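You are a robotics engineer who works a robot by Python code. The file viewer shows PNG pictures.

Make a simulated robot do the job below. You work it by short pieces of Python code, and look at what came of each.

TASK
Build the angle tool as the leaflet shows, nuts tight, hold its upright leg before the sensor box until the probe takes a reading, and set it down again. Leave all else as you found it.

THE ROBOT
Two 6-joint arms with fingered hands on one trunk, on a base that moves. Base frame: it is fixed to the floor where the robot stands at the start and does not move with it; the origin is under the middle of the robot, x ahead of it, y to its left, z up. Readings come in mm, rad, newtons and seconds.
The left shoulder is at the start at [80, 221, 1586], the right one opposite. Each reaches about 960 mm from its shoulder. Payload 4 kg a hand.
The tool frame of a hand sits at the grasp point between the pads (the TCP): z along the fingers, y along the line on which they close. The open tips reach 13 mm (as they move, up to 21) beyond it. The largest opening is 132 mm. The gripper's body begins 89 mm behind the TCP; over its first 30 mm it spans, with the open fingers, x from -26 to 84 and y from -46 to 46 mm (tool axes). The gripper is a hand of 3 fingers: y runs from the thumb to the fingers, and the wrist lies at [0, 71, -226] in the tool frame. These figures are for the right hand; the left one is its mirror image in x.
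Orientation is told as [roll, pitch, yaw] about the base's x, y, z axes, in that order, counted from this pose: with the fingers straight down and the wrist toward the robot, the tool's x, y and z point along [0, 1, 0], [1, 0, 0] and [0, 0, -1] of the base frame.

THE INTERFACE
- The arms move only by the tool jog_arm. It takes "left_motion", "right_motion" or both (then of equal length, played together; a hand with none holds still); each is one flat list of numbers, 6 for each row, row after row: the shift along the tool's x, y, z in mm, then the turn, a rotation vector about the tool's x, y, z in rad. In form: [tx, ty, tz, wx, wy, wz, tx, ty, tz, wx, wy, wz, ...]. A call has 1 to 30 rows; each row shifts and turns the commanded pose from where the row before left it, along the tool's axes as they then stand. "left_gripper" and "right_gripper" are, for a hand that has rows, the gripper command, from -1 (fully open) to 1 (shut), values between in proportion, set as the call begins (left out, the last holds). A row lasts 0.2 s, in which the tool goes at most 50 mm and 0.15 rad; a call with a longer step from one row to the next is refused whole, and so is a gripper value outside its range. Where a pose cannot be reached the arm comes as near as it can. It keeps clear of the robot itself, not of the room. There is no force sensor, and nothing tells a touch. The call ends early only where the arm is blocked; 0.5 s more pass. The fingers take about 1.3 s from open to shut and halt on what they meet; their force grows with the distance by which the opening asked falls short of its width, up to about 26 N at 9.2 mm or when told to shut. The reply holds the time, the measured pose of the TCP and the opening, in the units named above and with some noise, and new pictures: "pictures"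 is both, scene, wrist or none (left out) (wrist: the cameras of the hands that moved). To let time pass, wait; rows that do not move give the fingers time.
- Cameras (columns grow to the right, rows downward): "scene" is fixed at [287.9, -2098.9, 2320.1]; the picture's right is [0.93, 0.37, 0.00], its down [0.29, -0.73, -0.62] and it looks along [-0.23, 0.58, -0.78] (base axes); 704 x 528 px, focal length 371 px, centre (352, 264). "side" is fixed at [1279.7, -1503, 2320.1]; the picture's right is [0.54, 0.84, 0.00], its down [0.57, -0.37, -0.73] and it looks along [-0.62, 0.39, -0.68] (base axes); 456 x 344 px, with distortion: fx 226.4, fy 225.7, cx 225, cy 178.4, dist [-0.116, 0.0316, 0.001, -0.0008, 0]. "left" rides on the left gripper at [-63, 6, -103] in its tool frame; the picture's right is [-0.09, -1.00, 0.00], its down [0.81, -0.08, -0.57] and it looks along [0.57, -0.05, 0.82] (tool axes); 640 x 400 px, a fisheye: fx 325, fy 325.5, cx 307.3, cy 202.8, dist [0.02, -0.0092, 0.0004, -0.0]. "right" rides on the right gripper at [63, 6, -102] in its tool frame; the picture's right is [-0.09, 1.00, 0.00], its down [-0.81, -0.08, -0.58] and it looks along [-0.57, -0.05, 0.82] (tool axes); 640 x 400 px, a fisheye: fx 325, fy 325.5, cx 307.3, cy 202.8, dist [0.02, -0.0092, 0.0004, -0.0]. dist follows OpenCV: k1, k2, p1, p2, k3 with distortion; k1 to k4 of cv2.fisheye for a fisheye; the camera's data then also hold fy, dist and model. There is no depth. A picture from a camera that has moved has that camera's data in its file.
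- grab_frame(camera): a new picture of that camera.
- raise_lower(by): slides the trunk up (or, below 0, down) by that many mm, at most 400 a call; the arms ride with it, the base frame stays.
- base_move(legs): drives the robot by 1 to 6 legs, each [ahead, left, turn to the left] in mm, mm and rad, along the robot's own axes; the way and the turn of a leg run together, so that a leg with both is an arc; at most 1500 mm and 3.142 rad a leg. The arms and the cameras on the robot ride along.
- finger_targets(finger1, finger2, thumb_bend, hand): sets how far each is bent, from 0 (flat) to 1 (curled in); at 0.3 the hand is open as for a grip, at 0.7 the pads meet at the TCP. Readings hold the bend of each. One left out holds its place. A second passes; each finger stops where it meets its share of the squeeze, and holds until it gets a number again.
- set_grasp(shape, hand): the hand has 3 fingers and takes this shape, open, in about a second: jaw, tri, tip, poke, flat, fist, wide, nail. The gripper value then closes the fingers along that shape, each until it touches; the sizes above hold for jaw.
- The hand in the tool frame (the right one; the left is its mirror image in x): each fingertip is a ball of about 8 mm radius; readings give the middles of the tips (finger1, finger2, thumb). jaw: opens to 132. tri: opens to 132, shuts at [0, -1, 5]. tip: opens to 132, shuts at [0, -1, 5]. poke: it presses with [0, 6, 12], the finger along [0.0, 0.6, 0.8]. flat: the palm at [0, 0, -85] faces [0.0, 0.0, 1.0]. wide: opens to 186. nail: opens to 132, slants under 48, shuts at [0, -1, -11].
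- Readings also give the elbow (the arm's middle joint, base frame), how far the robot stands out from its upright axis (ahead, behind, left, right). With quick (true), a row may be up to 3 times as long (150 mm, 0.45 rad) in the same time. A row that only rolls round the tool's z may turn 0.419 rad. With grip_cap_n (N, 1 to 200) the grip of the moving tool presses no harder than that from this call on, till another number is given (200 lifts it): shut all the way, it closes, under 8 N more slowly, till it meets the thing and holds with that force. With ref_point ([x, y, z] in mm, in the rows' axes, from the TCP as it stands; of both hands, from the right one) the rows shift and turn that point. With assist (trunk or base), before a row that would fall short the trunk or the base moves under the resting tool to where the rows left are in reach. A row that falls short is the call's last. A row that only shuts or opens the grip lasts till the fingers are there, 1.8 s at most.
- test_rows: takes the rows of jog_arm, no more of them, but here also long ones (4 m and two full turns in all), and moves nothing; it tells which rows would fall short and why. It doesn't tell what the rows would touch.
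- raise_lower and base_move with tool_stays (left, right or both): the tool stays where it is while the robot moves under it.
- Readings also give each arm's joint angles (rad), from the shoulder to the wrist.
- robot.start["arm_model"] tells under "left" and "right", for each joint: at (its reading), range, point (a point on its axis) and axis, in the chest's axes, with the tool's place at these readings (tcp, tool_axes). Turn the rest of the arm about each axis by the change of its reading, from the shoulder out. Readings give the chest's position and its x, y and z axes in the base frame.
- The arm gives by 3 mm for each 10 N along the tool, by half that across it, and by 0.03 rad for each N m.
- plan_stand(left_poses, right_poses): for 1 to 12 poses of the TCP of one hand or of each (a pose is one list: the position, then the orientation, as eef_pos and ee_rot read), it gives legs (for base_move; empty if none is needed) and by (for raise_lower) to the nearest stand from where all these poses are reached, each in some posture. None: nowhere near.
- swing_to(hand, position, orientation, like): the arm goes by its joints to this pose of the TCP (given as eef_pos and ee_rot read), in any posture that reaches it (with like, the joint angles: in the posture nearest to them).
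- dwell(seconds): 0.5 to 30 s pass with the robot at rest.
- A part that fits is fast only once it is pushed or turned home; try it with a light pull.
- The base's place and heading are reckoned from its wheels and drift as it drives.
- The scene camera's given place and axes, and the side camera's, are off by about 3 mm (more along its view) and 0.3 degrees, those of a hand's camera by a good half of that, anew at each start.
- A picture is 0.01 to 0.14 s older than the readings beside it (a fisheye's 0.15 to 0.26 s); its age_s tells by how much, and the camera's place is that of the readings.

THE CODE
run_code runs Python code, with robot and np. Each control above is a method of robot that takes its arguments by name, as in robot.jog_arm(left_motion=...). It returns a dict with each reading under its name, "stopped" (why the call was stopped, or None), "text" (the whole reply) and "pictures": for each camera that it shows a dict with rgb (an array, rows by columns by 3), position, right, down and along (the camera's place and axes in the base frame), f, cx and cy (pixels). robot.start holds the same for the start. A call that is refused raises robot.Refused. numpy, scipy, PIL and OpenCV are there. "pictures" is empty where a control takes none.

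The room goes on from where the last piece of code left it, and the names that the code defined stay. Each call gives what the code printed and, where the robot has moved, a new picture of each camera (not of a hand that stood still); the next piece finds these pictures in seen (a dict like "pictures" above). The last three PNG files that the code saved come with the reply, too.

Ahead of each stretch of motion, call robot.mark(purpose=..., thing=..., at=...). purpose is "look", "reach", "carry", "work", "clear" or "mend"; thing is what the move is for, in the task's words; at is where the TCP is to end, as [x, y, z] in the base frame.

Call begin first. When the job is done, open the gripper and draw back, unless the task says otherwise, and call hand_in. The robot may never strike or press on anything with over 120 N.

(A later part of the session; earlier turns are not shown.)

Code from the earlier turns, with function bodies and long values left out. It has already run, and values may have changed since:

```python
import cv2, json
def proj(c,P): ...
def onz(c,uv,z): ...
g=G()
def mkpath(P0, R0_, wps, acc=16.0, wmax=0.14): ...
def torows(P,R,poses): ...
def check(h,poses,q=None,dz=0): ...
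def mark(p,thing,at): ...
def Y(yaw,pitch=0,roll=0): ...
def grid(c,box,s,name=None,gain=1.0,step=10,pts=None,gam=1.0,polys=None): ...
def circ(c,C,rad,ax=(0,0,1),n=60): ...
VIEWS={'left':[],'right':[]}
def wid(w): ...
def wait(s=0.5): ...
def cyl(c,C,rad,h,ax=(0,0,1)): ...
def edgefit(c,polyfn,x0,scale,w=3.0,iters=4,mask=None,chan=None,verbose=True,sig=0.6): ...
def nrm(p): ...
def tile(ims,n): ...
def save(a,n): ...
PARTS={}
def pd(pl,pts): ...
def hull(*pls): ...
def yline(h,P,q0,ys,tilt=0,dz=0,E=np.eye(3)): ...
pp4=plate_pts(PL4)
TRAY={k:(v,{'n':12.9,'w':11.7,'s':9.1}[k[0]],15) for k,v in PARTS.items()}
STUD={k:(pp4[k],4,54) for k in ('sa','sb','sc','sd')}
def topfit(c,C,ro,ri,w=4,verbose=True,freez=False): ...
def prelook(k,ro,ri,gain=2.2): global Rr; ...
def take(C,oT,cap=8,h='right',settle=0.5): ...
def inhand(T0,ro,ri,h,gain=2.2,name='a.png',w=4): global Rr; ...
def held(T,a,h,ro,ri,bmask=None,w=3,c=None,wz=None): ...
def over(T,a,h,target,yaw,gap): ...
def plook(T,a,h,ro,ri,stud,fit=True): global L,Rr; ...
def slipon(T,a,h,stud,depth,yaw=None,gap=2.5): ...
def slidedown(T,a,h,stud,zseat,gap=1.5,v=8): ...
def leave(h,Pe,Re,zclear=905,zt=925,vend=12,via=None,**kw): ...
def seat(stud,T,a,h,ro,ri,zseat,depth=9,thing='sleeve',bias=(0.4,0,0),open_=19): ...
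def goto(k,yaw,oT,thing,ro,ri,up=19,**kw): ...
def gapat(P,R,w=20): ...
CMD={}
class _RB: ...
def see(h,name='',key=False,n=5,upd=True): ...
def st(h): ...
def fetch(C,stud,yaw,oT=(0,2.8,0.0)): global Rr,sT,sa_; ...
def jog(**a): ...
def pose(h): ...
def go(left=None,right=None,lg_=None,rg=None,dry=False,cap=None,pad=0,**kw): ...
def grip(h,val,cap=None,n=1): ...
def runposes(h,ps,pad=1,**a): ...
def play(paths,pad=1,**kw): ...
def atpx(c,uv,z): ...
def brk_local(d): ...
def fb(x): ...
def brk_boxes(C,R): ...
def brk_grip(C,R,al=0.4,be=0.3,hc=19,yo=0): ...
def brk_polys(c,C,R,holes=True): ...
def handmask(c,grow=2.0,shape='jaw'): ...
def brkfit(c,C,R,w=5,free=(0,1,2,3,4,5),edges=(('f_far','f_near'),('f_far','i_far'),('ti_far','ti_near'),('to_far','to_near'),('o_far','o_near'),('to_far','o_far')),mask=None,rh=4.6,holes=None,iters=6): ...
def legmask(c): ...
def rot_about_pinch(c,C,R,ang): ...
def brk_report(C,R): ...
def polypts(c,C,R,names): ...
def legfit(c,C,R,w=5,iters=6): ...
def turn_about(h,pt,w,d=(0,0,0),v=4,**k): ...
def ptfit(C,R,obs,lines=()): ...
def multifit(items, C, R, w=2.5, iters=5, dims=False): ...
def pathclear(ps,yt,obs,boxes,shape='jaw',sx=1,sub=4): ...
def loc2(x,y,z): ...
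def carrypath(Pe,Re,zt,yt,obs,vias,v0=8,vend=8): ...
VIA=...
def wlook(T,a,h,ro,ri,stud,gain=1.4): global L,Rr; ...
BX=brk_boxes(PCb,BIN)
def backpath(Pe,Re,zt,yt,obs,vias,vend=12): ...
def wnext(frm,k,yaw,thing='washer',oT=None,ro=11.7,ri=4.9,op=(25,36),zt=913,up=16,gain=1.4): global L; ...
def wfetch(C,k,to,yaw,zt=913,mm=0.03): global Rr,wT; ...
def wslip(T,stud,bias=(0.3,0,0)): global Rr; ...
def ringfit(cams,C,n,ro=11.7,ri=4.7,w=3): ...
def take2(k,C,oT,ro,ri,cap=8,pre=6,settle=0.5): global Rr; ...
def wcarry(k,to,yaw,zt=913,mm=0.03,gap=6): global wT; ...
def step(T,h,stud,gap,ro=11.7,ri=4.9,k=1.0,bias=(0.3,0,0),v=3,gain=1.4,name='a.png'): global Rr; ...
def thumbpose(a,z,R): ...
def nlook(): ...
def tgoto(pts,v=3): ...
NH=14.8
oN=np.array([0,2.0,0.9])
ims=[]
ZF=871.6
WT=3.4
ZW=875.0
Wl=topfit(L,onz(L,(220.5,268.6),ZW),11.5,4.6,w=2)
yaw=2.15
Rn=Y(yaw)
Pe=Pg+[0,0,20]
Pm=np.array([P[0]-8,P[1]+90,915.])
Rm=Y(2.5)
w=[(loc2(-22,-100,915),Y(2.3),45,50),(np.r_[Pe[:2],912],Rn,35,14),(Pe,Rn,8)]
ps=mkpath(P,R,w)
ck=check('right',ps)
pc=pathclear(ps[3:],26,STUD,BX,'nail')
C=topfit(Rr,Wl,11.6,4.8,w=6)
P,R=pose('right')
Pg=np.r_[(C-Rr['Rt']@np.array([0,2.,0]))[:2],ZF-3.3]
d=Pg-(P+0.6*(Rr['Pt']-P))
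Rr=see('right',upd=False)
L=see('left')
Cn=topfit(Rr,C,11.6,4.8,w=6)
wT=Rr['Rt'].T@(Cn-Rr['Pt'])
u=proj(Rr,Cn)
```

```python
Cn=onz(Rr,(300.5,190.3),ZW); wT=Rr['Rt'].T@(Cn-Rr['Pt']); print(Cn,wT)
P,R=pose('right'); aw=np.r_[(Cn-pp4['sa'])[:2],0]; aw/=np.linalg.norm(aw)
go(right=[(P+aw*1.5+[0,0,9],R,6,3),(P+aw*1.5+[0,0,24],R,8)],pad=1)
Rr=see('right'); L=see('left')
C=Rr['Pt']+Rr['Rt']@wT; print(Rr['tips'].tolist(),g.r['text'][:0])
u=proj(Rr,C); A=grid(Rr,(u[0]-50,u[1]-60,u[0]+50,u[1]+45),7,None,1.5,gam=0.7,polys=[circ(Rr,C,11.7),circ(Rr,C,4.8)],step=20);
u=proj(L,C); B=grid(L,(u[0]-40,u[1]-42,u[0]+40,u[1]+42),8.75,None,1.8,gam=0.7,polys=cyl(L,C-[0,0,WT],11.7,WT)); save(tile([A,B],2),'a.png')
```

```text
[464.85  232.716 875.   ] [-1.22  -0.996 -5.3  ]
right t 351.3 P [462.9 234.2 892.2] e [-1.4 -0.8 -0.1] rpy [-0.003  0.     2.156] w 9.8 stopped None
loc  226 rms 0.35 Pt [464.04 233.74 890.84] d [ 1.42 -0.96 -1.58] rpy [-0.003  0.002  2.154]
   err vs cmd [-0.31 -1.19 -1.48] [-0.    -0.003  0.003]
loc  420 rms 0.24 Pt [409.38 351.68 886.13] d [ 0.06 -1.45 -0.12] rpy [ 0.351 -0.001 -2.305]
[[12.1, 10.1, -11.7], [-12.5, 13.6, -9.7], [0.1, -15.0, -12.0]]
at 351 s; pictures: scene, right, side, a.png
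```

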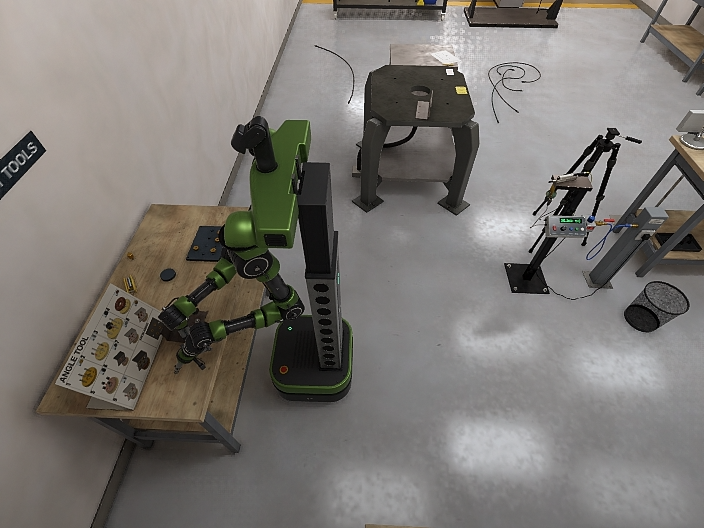

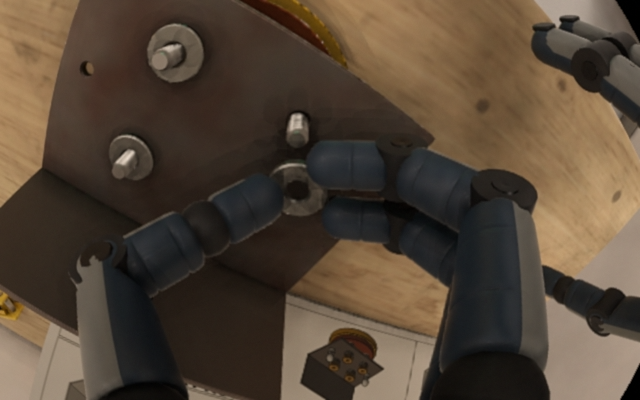

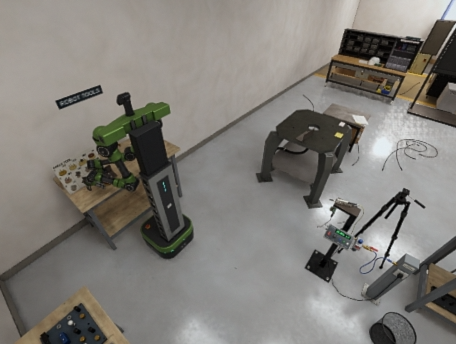

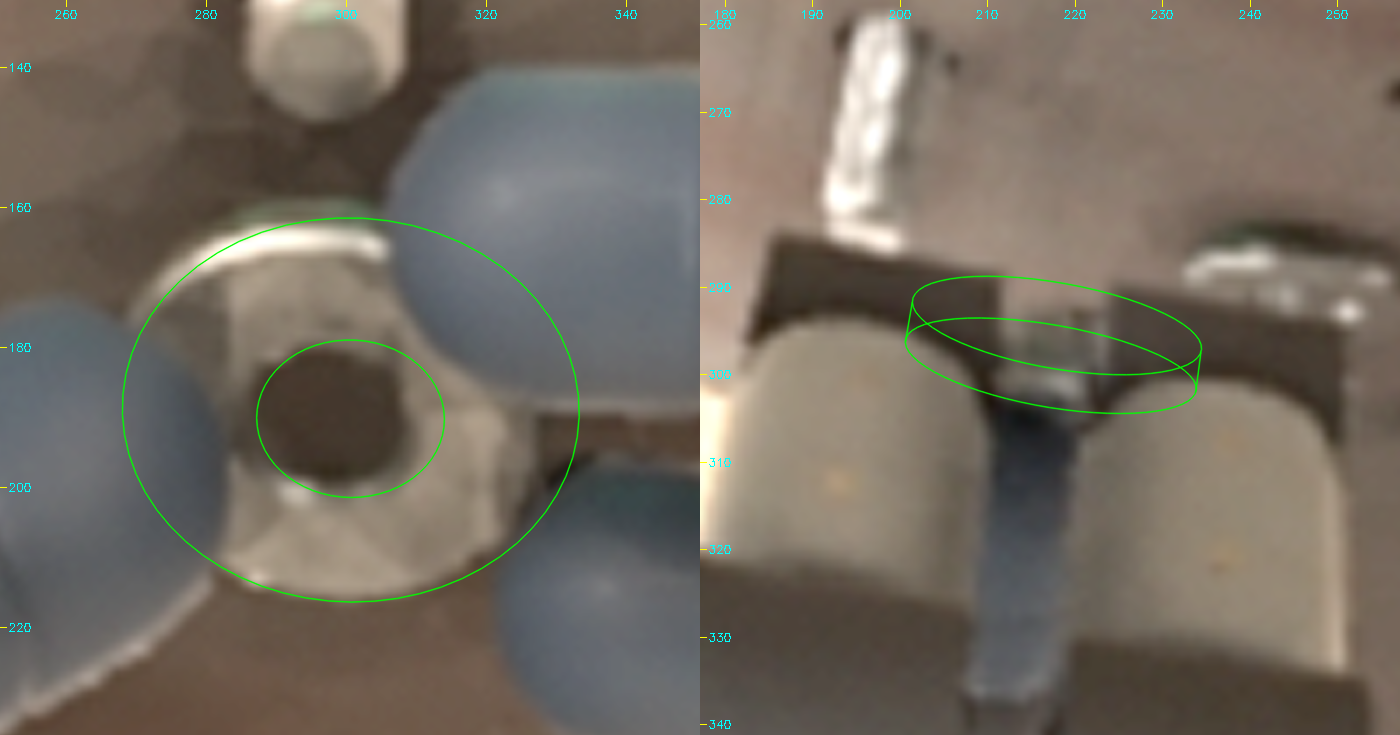

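```python
def wfit(c,T,a,mask,ro=11.5,ri=4.55,h=2.8,w=4,freez=False):
    def geo(x):
        C=c['Pt']+c['Rt']@np.array([x[0],x[1],x[4] if freez else T[2]]); ax=c['Rt']@np.array([x[2],x[3],-1]); ax/=np.linalg.norm(ax); return C,ax
    def pf(x):
        C,ax=geo(x); pl=[circ(c,C,ro,ax),circ(c,C,ri,ax),circ(c,C-h*ax,ri-0.3,ax)]; return np.vstack(pl),np.vstack([nrm(p) for p in pl])
    x=np.r_[T[:2],a[:2]/-a[2],T[2]][:5 if freez else 4]
    for it in range(2):
        p,_=pf(x); vis=np.ones(len(p)); vis[120:]=pd(hull(p[60:120]),p[120:])>0.5; vis[60:120]=pd(hull(p[120:]),p[60:120])>-0.5
        x=edgefit(c,pf,x,[1,1,.05,.05,1][:len(x)],w=w if it==0 else 2,iters=5,mask=lambda q:vis*(1-mask[np.clip(q[:,1].round().astype(int),0,399),np.clip(q[:,0].round().astype(int),0,639)]))
    a=np.array([x[2],x[3],-1]); return np.array([x[0],x[1],x[4] if freez else T[2]]),a/np.linalg.norm(a)
im=cv2.GaussianBlur(Rr['rgb'].astype(np.float32),(0,0),0.7)
def bluemask(c):
    im=cv2.GaussianBlur(c['rgb'].astype(np.float32),(0,0),0.7); return cv2.dilate((im[...,2]>im[...,0]*1.02).astype(np.uint8),np.ones((5,5),np.uint8))
T1_,a1_=wfit(Rr,wT+[0.3,-1.2,0],np.array([0,0.1,-1.]),bluemask(Rr)); print(T1_,a1_)
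C=Rr['Pt']+Rr['Rt']@T1_; ax=Rr['Rt']@a1_
u=proj(Rr,C); A=grid(Rr,(u[0]-45,u[1]-40,u[0]+45,u[1]+40),8,None,1.5,gam=0.7,polys=[circ(Rr,C,11.5,ax),circ(Rr,C,4.55,ax),(circ(Rr,C-2.8*ax,4.3,ax),(255,0,255)),(circ(Rr,C-2.8*ax,11.5,ax),(255,0,255))],step=20)
B=grid(Rr,(u[0]-45,u[1]-40,u[0]+45,u[1]+40),8,None,2.0,gam=0.9,step=10)
save(tile([A,B],2),'a.png')
```

```text
edgefit [-1.21 -2.42 -0.02 -0.05] rms 0.21
edgefit [-1.19 -2.4  -0.02 -0.09] rms 0.18
[-1.185 -2.396 -5.3  ] [-0.023 -0.087 -0.996]
at 351 s; pictures: a.png
```

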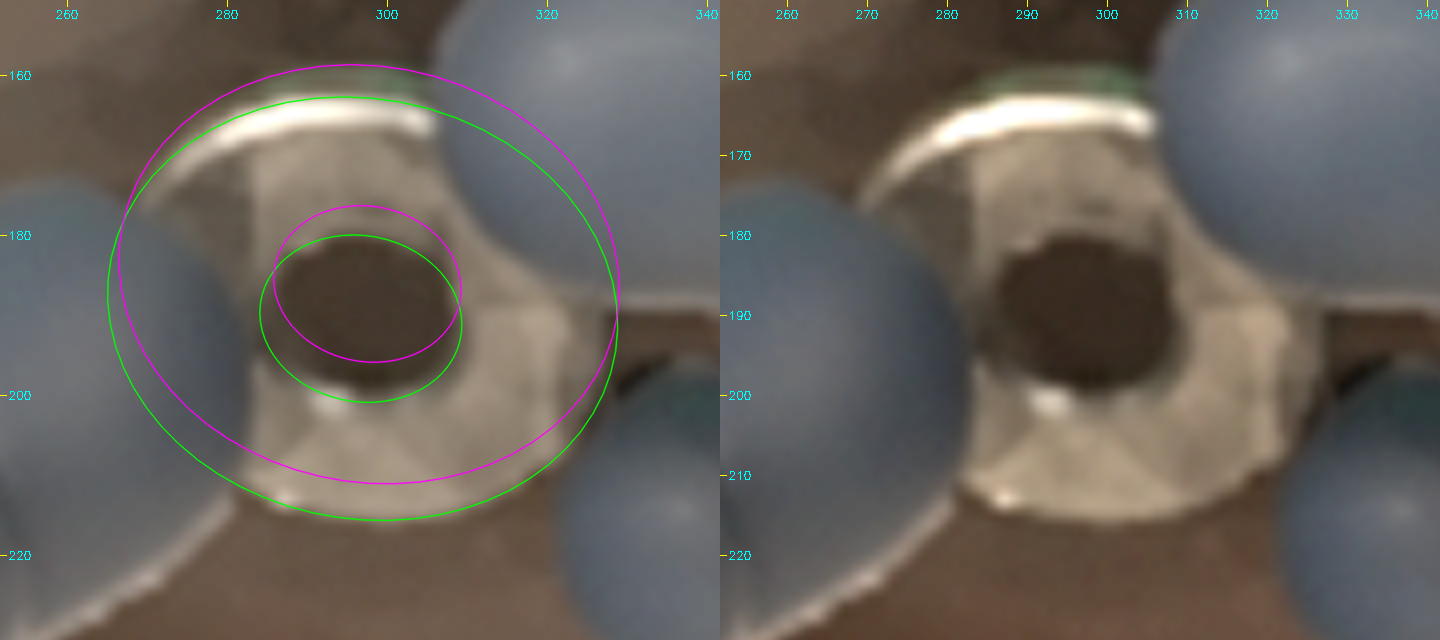

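```python
wT=np.array([-1.55,-2.4,-4.8]); wa2=np.array([0,-0.04,-1.]); WT=3.0
def step2(T,h,stud,gap,k=1.0,v=3,fit=True):
    global Rr
    F=Rr['Pt']+Rr['Rt']@(T+[0,0,h]); d=stud+[0,0,gap]-F; d[:2]*=k; g0=(F-stud)[2]
    P,R=pose('right'); dz=-min(max(g0-2.5,0.1),-0.5*d[2]) if g0>-1 else 0.3*d[2]
    P1=P+np.r_[d[:2],dz]; m=int(np.ceil(np.hypot(*d[:2])/5+1e-6)); ps=[(P+(P1-P)*t,R) for t in np.linspace(0,1,m+1)[1:]]+([(P1,R)] if -1<g0 and np.hypot(*d[:2])>0.5 else [])
    n=int(np.ceil(abs(d[2]-dz)/v)); ps+=[(P1+(P+d-P1)*t,R) for t in np.linspace(0,1,n+1)[1:]]+[(P+d,R)]*2
    jog(right_motion=[round(float(x),5) for x in torows(P,R,ps).ravel()]); st('right')
    Rr=see('right',upd=False); T3,a3=wfit(Rr,T,wa2,bluemask(Rr),w=3)
    C=Rr['Pt']+Rr['Rt']@T3; ax=Rr['Rt']@a3; F=C-h*ax; print('T3',T3,a3,'foot-stud',F-stud,Rr['tips'].tolist())
    u=proj(Rr,C); A=grid(Rr,(u[0]-45,u[1]-50,u[0]+45,u[1]+40),8,None,1.5,gam=0.7,polys=[circ(Rr,C,11.5,ax),circ(Rr,C,4.55,ax),(circ(Rr,F,4.3,ax),(255,0,255)),(circ(Rr,stud,3),(0,255,255))],step=20)
    B=grid(Rr,(u[0]-45,u[1]-50,u[0]+45,u[1]+40),8,None,2.0,gam=0.9,step=10); save(tile([A,B],2),'a.png')
    return T3,F-stud
wT,e_=step2(wT,WT,pp4['sa'],2.2)
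```

```text
right t 353.0 P [447.9 226.2 891.3] e [-2.  -0.2  2.1] rpy [-0.002  0.001  2.153] w 9.5 stopped None
loc  241 rms 0.33 Pt [449.5  225.97 890.18] d [ 1.69 -0.35 -1.88] rpy [-0.002  0.002  2.154]
edgefit [-1.09 -2.25  0.05 -0.09] rms 0.22
edgefit [-1.09 -2.27  0.05 -0.09] rms 0.22
T3 [-1.092 -2.27  -4.8  ] [ 0.048 -0.091 -0.995] foot-stud [-0.743  0.295  3.918] [[12.1, 10.4, -10.8], [-12.5, 13.6, -9.7], [0.1, -15.0, -12.0]]
at 353 s; pictures: scene, right, side, a.png
```

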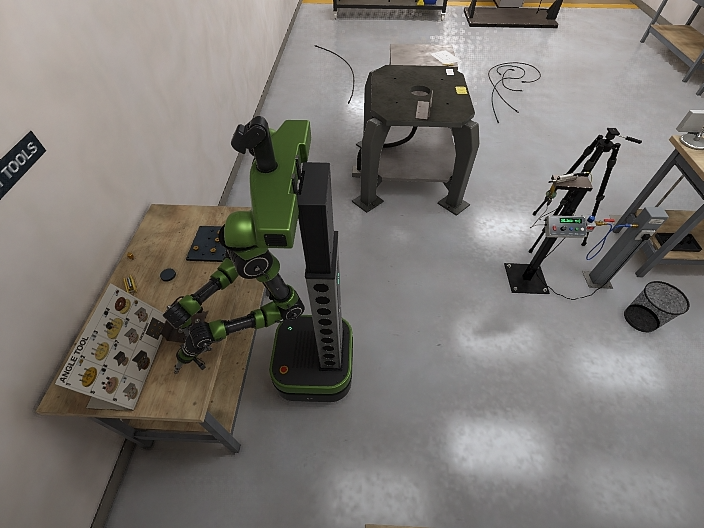

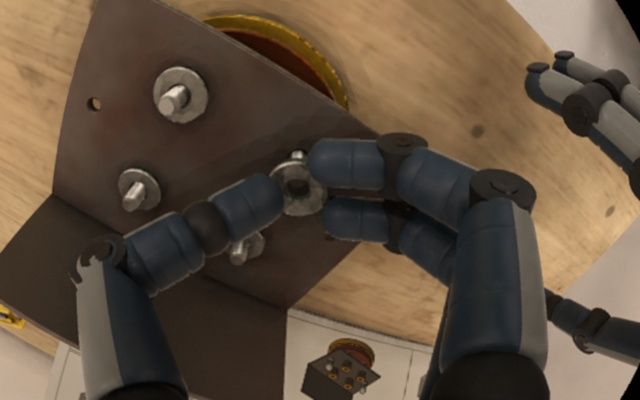

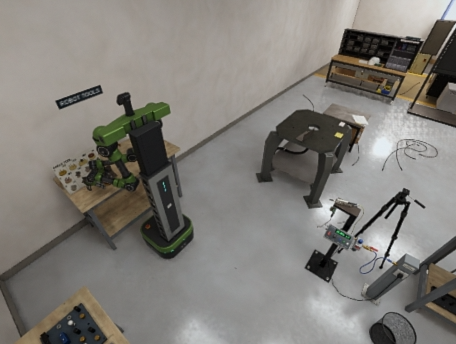

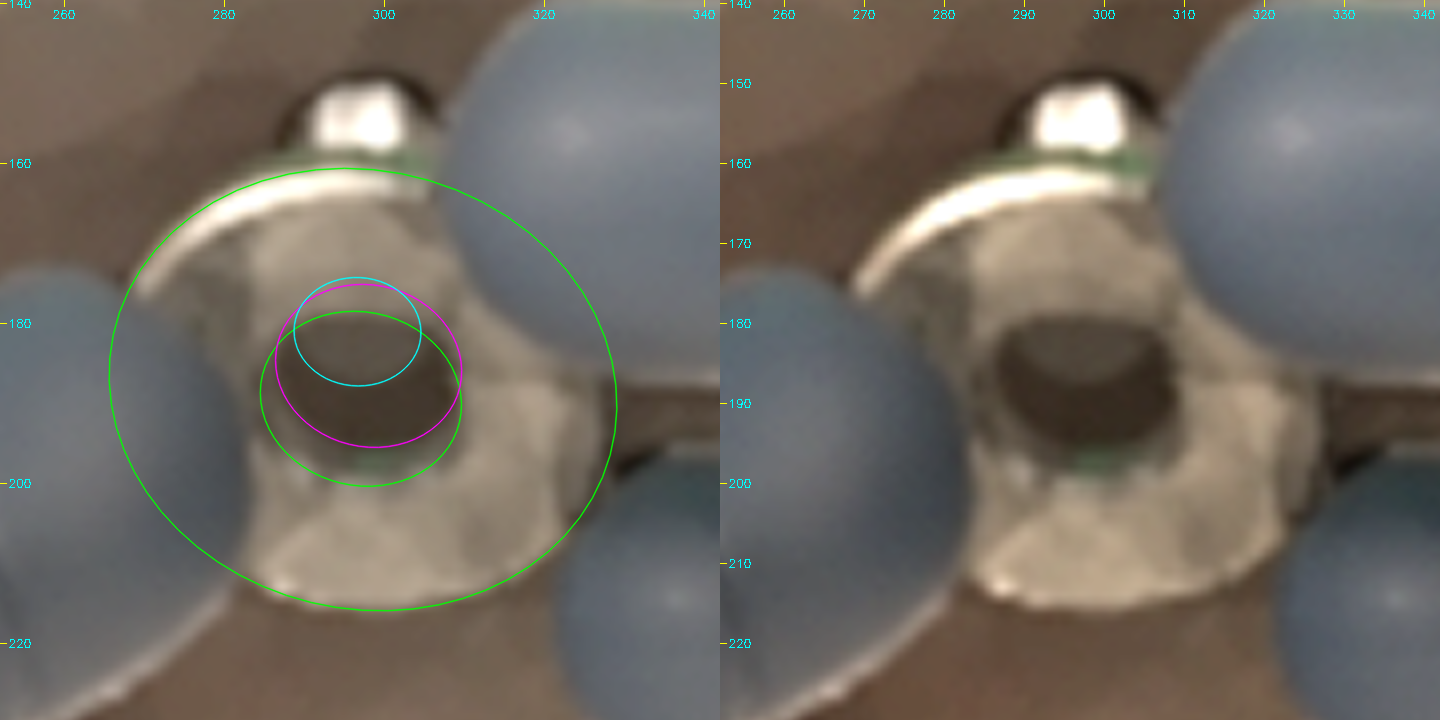

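```python
wT,e_=step2(wT,WT,pp4['sa'],-2.5,k=0.7)
```

```text
right t 354.3 P [449.4 226.1 885.5] e [-1.  -0.3  2.7] rpy [-0.001  0.002  2.153] w 9.6 stopped None
loc  228 rms 0.33 Pt [450.56 226.1  884.73] d [ 1.31 -0.34 -0.98] rpy [-0.002  0.003  2.153]
edgefit [-0.87 -1.99 -0.01 -0.2 ] rms 0.29
edgefit [-0.92 -2.03 -0.01 -0.23] rms 0.28
T3 [-0.923 -2.028 -4.8  ] [-0.007 -0.221 -0.975] foot-stud [-0.315  0.772 -1.474] [[12.1, 10.4, -10.8], [-12.5, 13.6, -9.7], [-0.4, -15.0, -12.4]]
at 354 s; pictures: scene, right, side, a.png
```

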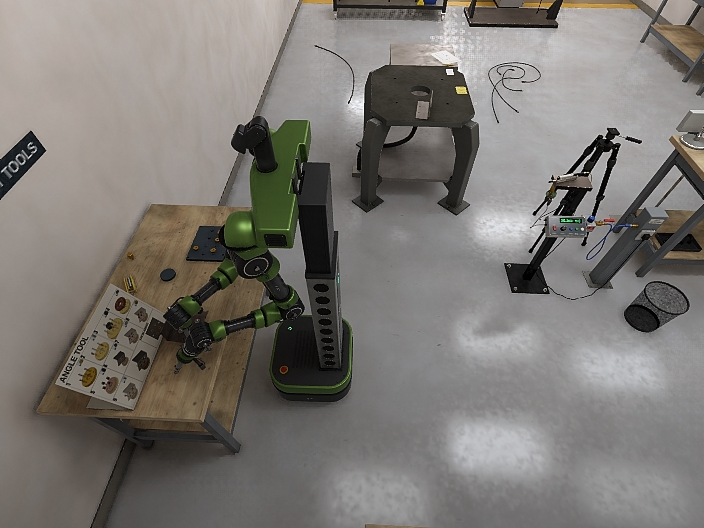

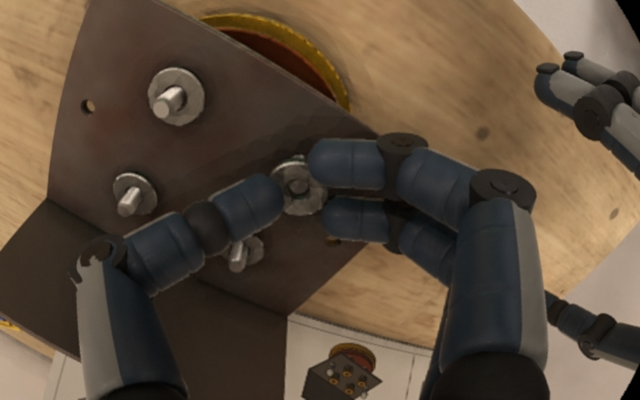

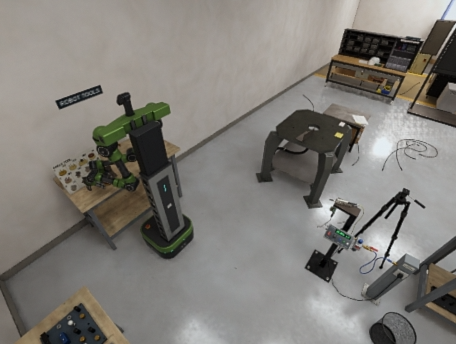

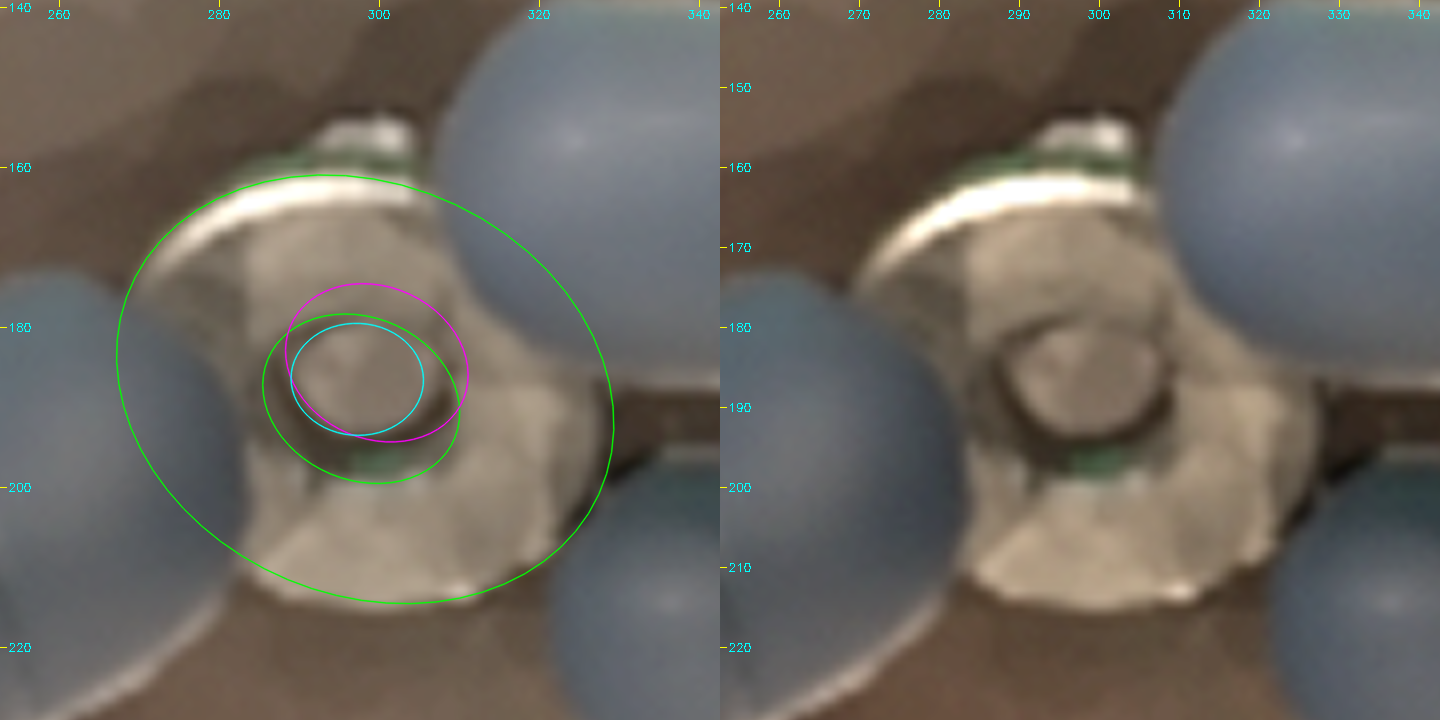

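```python
wT,e_=step2(wT,WT,pp4['sa'],-6.5,k=0.0,v=2.5)
```

```text
right t 355.4 P [448.9 226.2 880.9] e [-1.5 -0.3  3.1] rpy [-0.001 -0.     2.153] w 10.2 stopped None
loc  214 rms 0.35 Pt [450.54 226.21 879.75] d [ 1.99 -0.59 -1.23] rpy [-0.001  0.003  2.153]
edgefit [-1.28 -1.64 -0.03 -0.1 ] rms 0.18
edgefit [-1.28 -1.55 -0.03 -0.12] rms 0.21
T3 [-1.283 -1.55  -4.8  ] [-0.033 -0.115 -0.993] foot-stud [-0.189  1.167 -6.501] [[11.8, 10.7, -11.5], [-12.5, 13.6, -9.7], [-0.4, -15.0, -12.4]]
at 355 s; pictures: scene, right, side, a.png
```

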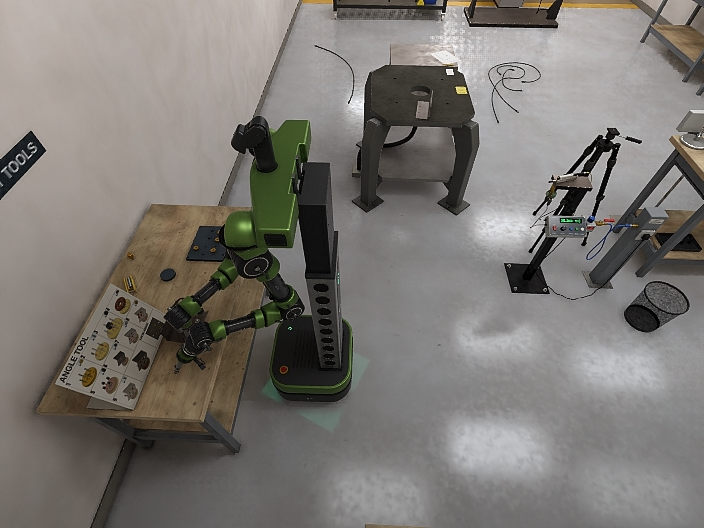

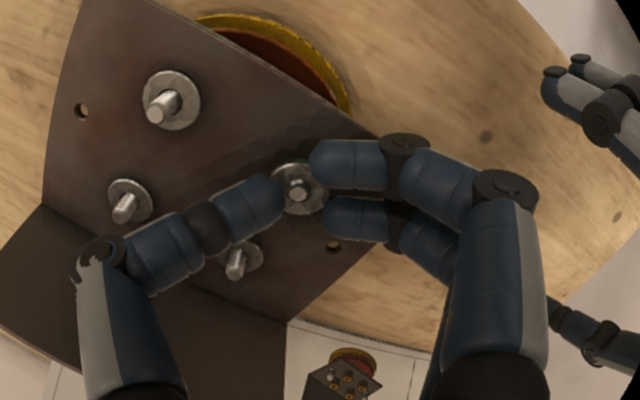

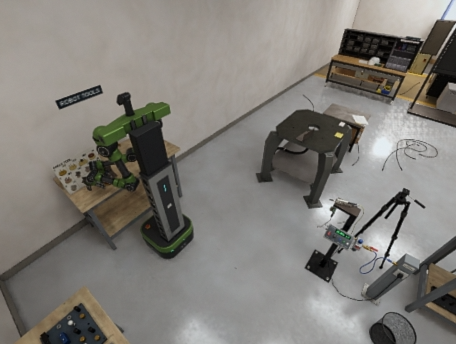

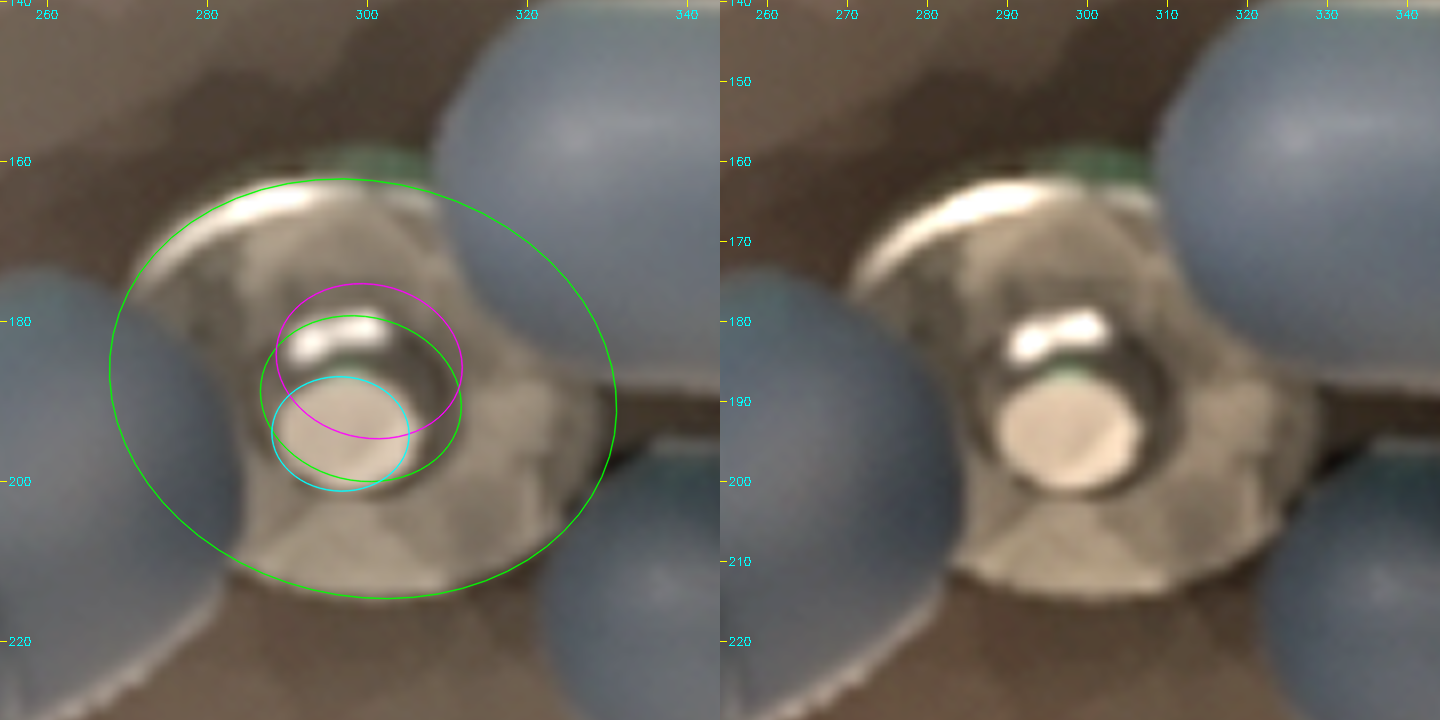

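```python
CMD['right']=(CMD['right'][0]+0.6*(Rr['Pt']-CMD['right'][0]),CMD['right'][1],50.)
P,R=pose('right'); mark('clear','washer',P+[0,0,25]); grip('right',wid(30),cap=15,n=1)
Rr=see('right',upd=False)
C=topfit(Rr,np.r_[pp4['sa'][:2],ZW],11.6,0,w=4); print(C-pp4['sa'])
u=proj(Rr,C); grid(Rr,(u[0]-60,u[1]-50,u[0]+60,u[1]+60),7,'a.png',1.3,gam=0.7,polys=[circ(Rr,C,11.7)],step=20);
```

```text
right t 356.6 P [448.7 226.1 880.1] e [-1.8 -0.2  1.1] rpy [-0.003  0.001  2.155] w 30.1 stopped None
[[12.2, 23.5, -11.6], [-12.1, 23.3, -11.0], [0.0, -23.7, -11.4]]
loc  249 rms 0.37 Pt [450.7  226.82 879.52] d [ 2.06  0.78 -1.15] rpy [-0.002  0.002  2.154]
edgefit [452.64 225.06] rms 0.29
[  0.268   0.368 -13.081]
at 357 s; pictures: scene, right, side, a.png
```

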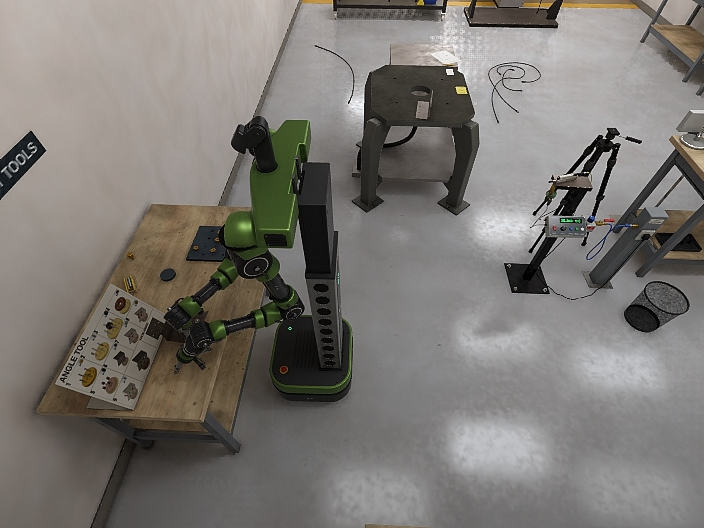

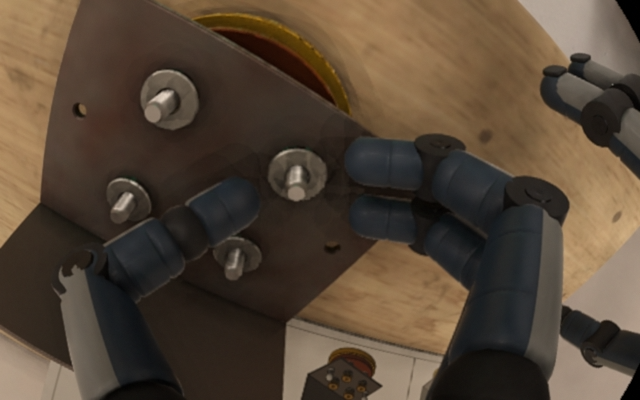

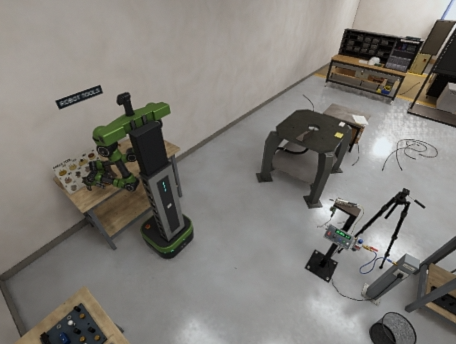

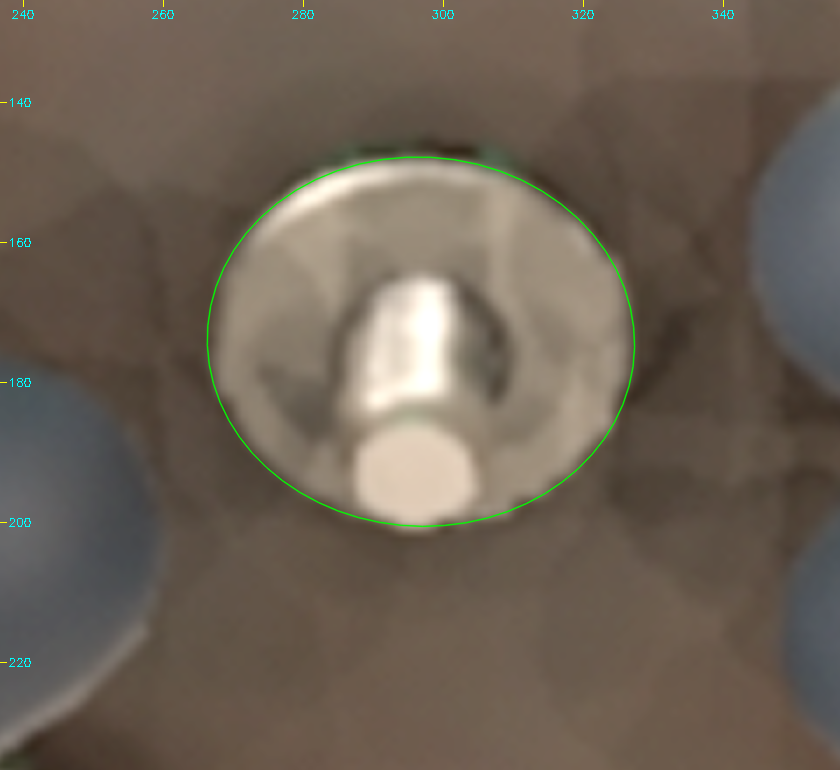

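```python
yaw=2.6; Pg=PARTS['nutA']-Y(yaw)@oN; mark('reach','nut',Pg)
P,R=pose('right'); Pm=np.array([478,-150,905.])
w=[(np.r_[P[:2],903],R,14,8),(loc2(-22,-110,906),Y(2.33),45,50),(Pm,Y(2.52),45)]
ps=mkpath(P,R,w); ck=check('right',ps); pc=pathclear([(P,R)]+ps,23.5,STUD,BX,'nail'); print(ck,pc); assert ck['margin']>0.03 and min(pc)[0]>4
go(right=w)
g.r=robot.set_grasp(shape='jaw',hand='right')
P,R=pose('right'); Pe=Pg+[0,0,17]
w=[(Pe+[-2,14,22],Y(yaw),35,14),(Pe,Y(yaw),8)]
ps=mkpath(P,R,w); print(pathclear([(P,R)]+ps,74,{k:o for k,o in TRAY.items() if k!='nutA'},{}))
go(right=w,rg=wid(40),pad=1)
L=see('left'); grid(L,(135,235,285,330),7,'b.png',gain=1.5,step=10)
C=prelook('nutA',12.6,4.3,gain=1.2)
nT=take2('nutA',C,oN,12.6,4.3,cap=10)
```

```text
{'margin': np.float64(0.09), 'err': np.float64(0.0), 'dq': np.float64(0.2), 'q': array([-0.32, -0.02,  0.  ,  1.99, -0.55, -1.52, -2.3 ])} [(9.0, 'flat'), (13.5, 'sa'), (16.8, 'sa'), (17.5, 'sa'), (18.1, 'sd'), (35.6, 'flat'), (47.4, 'flat'), (76.0, 'flat'), (113.0, 'flat'), (153.5, 'flat'), (191.9, 'flat'), (215.5, 'leg')]
right t 360.1 P [ 475.2 -152.8  906.9] e [-2.8 -2.8  1.9] rpy [ 0.005 -0.006  2.521] w 30.7 stopped None
[(78.3, 'nutD'), (59.3, 'nutD'), (39.8, 'nutD'), (29.8, 'nutD'), (23.9, 'nutD'), (21.5, 'nutD'), (20.9, 'nutD')]
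right t 363.3 P [ 494.  -261.9  868.7] e [-0.4  1.  -0.9] rpy [-0.    -0.003  2.599] w 39.3 stopped None
loc  420 rms 0.25 Pt [409.44 351.01 886.38] d [-0.06  0.71  0.84] rpy [ 0.351 -0.001 -2.306]
loc  167 rms 0.38 Pt [ 493.   -261.66  869.05] d [-1.01 -0.49 -0.15] rpy [0.003 0.    2.598]
   err vs cmd [-1.41  1.27 -0.55] [-0.002  0.001 -0.002]
edgefit [ 492.75 -262.03] rms 0.22
moved [ 0.053 -0.131  0.   ] in tool [ 0.403  0.024 17.353] [[12.1, 27.4, 5.5], [-12.3, 27.5, 5.6], [-0.4, -27.4, 3.2]]
right t 364.5 P [ 493.4 -263.8  858.9] e [-1.3 -0.5  0.3] rpy [ 0.002 -0.003  2.599] w 40.4 stopped None
loc  257 rms 0.32 Pt [ 493.1  -263.16  859.78] d [-0.21  0.9   0.35] rpy [ 0.003 -0.     2.597]
edgefit [ 492.8  -261.93] rms 0.25
to go [ 1.41   0.201 -7.179]
right t 365.5 P [ 493.8 -263.9  852.6] e [-2.4 -0.9  1.2] rpy [ 0.001 -0.003  2.599] w 40.4 stopped None
right t 366.3 P [ 493.8 -264.   852.7] e [-2.3 -0.9  1.3] rpy [ 0.001 -0.002  2.599] w 23.2 stopped None
[[12.3, 18.5, 5.3], [-11.6, 21.4, 5.3], [0.3, -19.9, 3.7]]
loc  164 rms 0.36 Pt [ 493.91 -263.03  852.14] d [ 0.87  0.45 -0.64] rpy [0.002 0.001 2.598]
edgefit [ 492.15 -261.31] rms 0.27
in hand [-0.56   2.396  0.432] [[11.6, 16.9, 5.8], [-12.0, 20.0, 4.3], [-0.3, -17.1, 3.3]] [-0.644  0.616  0.   ]
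at 367 s; pictures: scene, right, side, b.png, a.png, c.png
```

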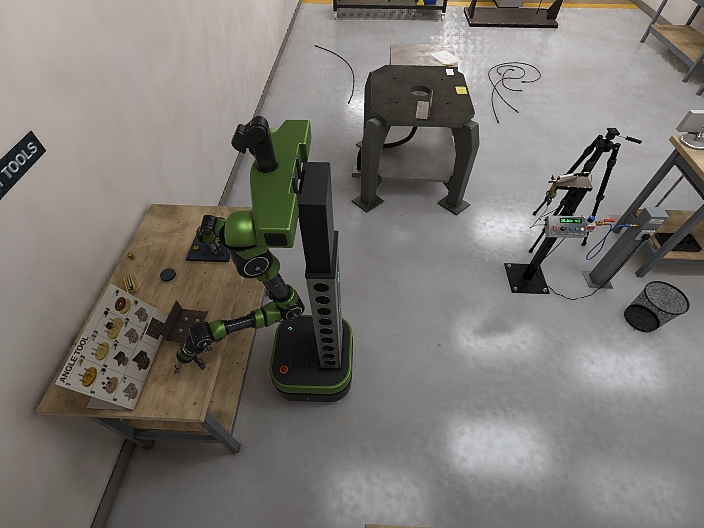

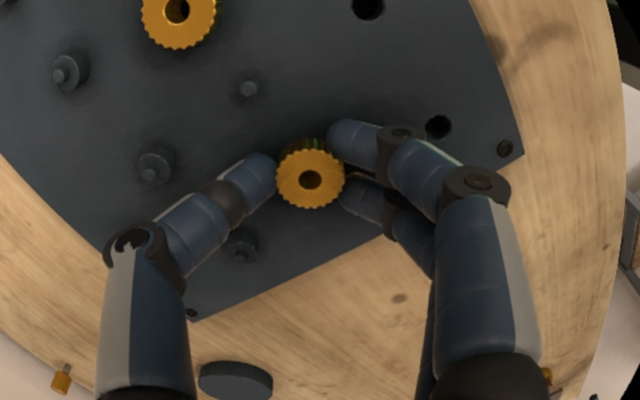

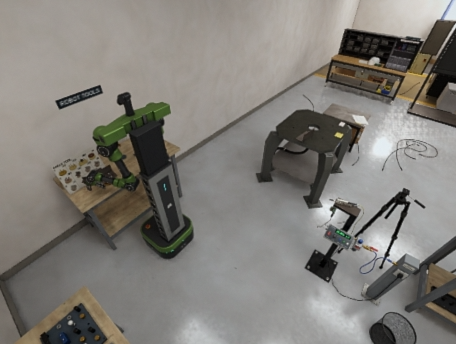

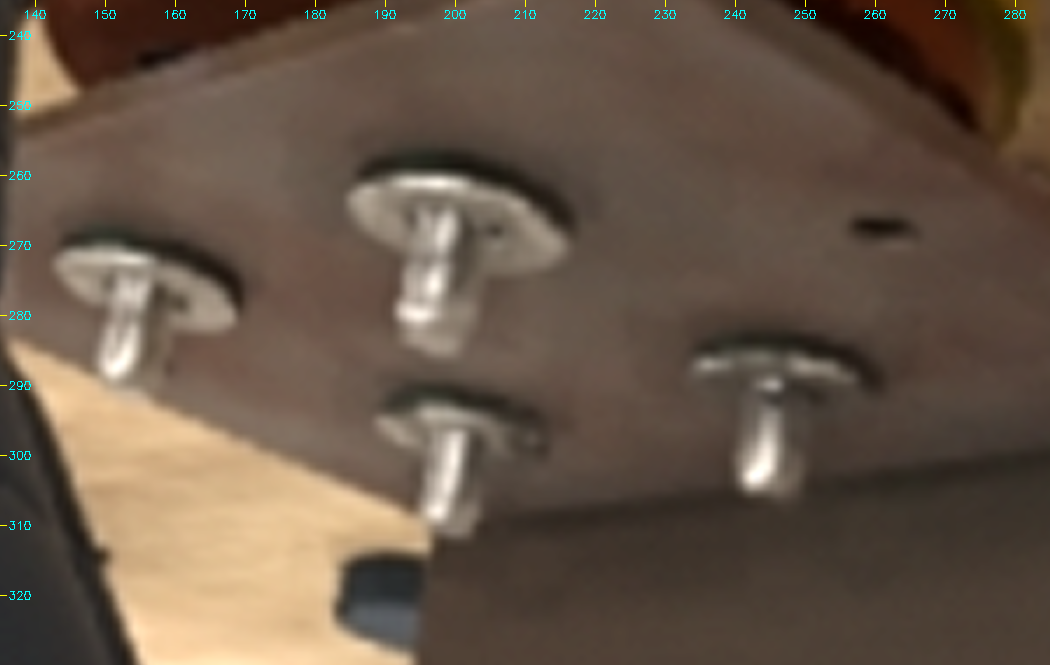

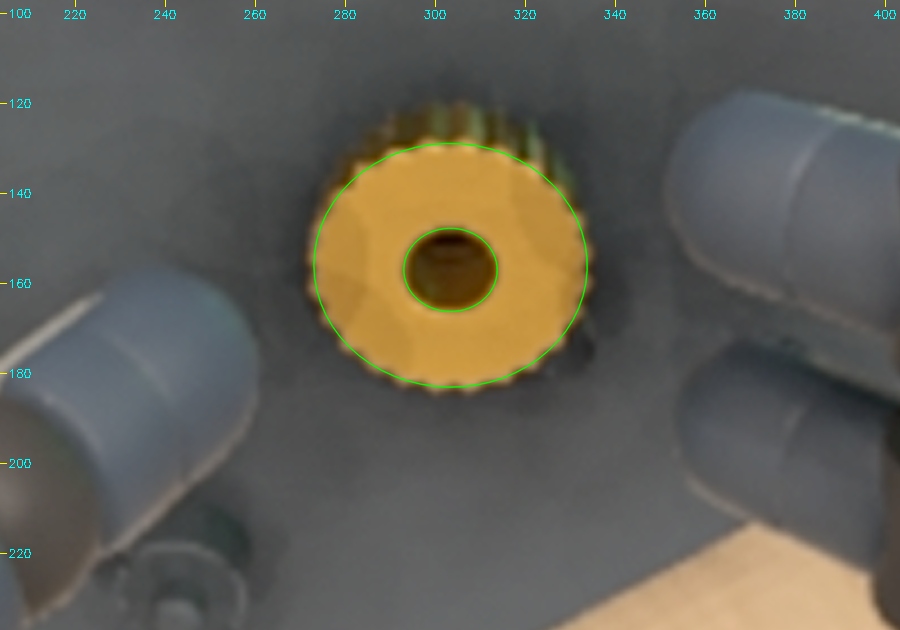

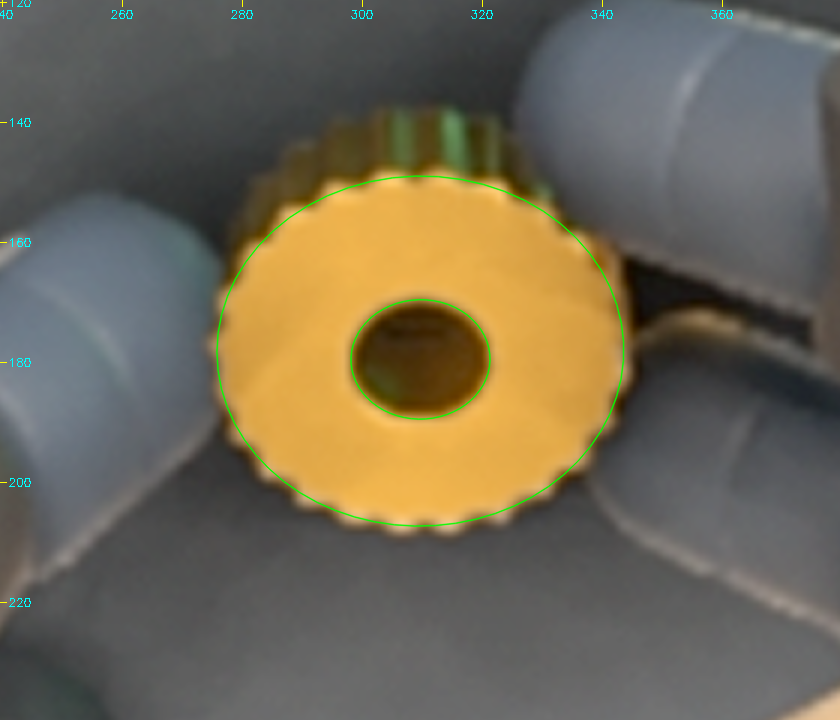

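```python
na=np.array([0,0,-1.])
print(yline('right',np.r_[pp4['sd'][:2],905],[-0.9,0.5,0,1.3,-0.6,-1.7,-2.0],np.arange(2.0,4.1,0.2)))
Pe,Re=over(nT,na,NH,pp4['sd'],3.65,6)
VIA['sd']=[(-24,-260,2.95,80),(-24,-110,3.4,50)]
w,ck,pc=carrypath(Pe,Re,921,20,{j:o for j,o in {**STUD,**TRAY}.items() if j not in ('nutA','sd')},VIA['sd'],v0=6,vend=5)
assert ck['margin']>0.05 and pc[0]>4
TRAY.pop('nutA'); mark('carry','nut',Pe-[0,0,9])
go(right=w,pad=2)
def nlook(T,a,stud,fit=True,gain=1.3):
    global Rr,L
    Rr=see('right',upd=False); L=see('left',upd=False)
    if fit: T,a=held(T,a,NH,12.6,4.3,w=4)
    C=Rr['Pt']+Rr['Rt']@T; ax=Rr['Rt']@a; F=C-NH*ax; print('T',T,'a',a,'foot-stud',F-stud,'ax',ax,Rr['tips'].tolist())
    u=proj(Rr,C); cy=(0,255,255)
    A=grid(Rr,(u[0]-52,u[1]-72,u[0]+50,u[1]+40),6.5,None,gain,gam=0.7,polys=[circ(Rr,C,12.6,ax),circ(Rr,C,4.3,ax),circ(Rr,F,12.6,ax),(circ(Rr,stud,3),cy)],step=20)
    u=proj(L,stud)
    B=grid(L,(u[0]-35,u[1]-30,u[0]+35,u[1]+43),10,None,1.5,gam=0.7,polys=cyl(L,F,12.85,NH,ax)+[(circ(L,stud,3),cy)])
    save(tile([A,B],2),'a.png'); return T,a
nT,na=nlook(nT,na,pp4['sd'])
```

```text
2.0:-0.02 2.2:0.08 2.4:0.18 2.6:0.29 2.8:0.40 3.0:0.51 3.2:0.60 3.4:0.48 3.6:0.27 3.8:0.04 4.0:-0.19
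16 {'margin': np.float64(0.2), 'err': np.float64(0.0), 'dq': np.float64(0.12), 'q': array([-0.86,  0.28,  0.  ,  1.63, -0.23, -1.25, -2.79])} (23.1, 'flat') (np.float64(0.21), (112, 6, 6))
right t 371.3 P [450.5 167.4 910.9] e [ 1.7 -2.4  1.6] rpy [-0.002  0.002 -2.635] w 20.7 stopped None
loc  316 rms 0.20 Pt [450.43 168.83 910.87] d [-0.13  1.11 -0.07] rpy [-0.002  0.001 -2.636]
loc  420 rms 0.24 Pt [409.43 351.73 886.08] d [ 0.81 -1.05  0.04] rpy [ 0.352 -0.001 -2.306]
edgefit [-1.57  2.44  0.06 -0.  ] rms 0.29
T [-1.568  2.44   0.432] a [ 0.061 -0.    -0.998] foot-stud [0.582 0.705 7.589] ax [ 0.029 -0.056  0.998] [[12.5, 15.9, 5.2], [-12.8, 18.0, 4.3], [-0.3, -17.1, 3.3]]
at 371 s; pictures: scene, right, side, a.png
```

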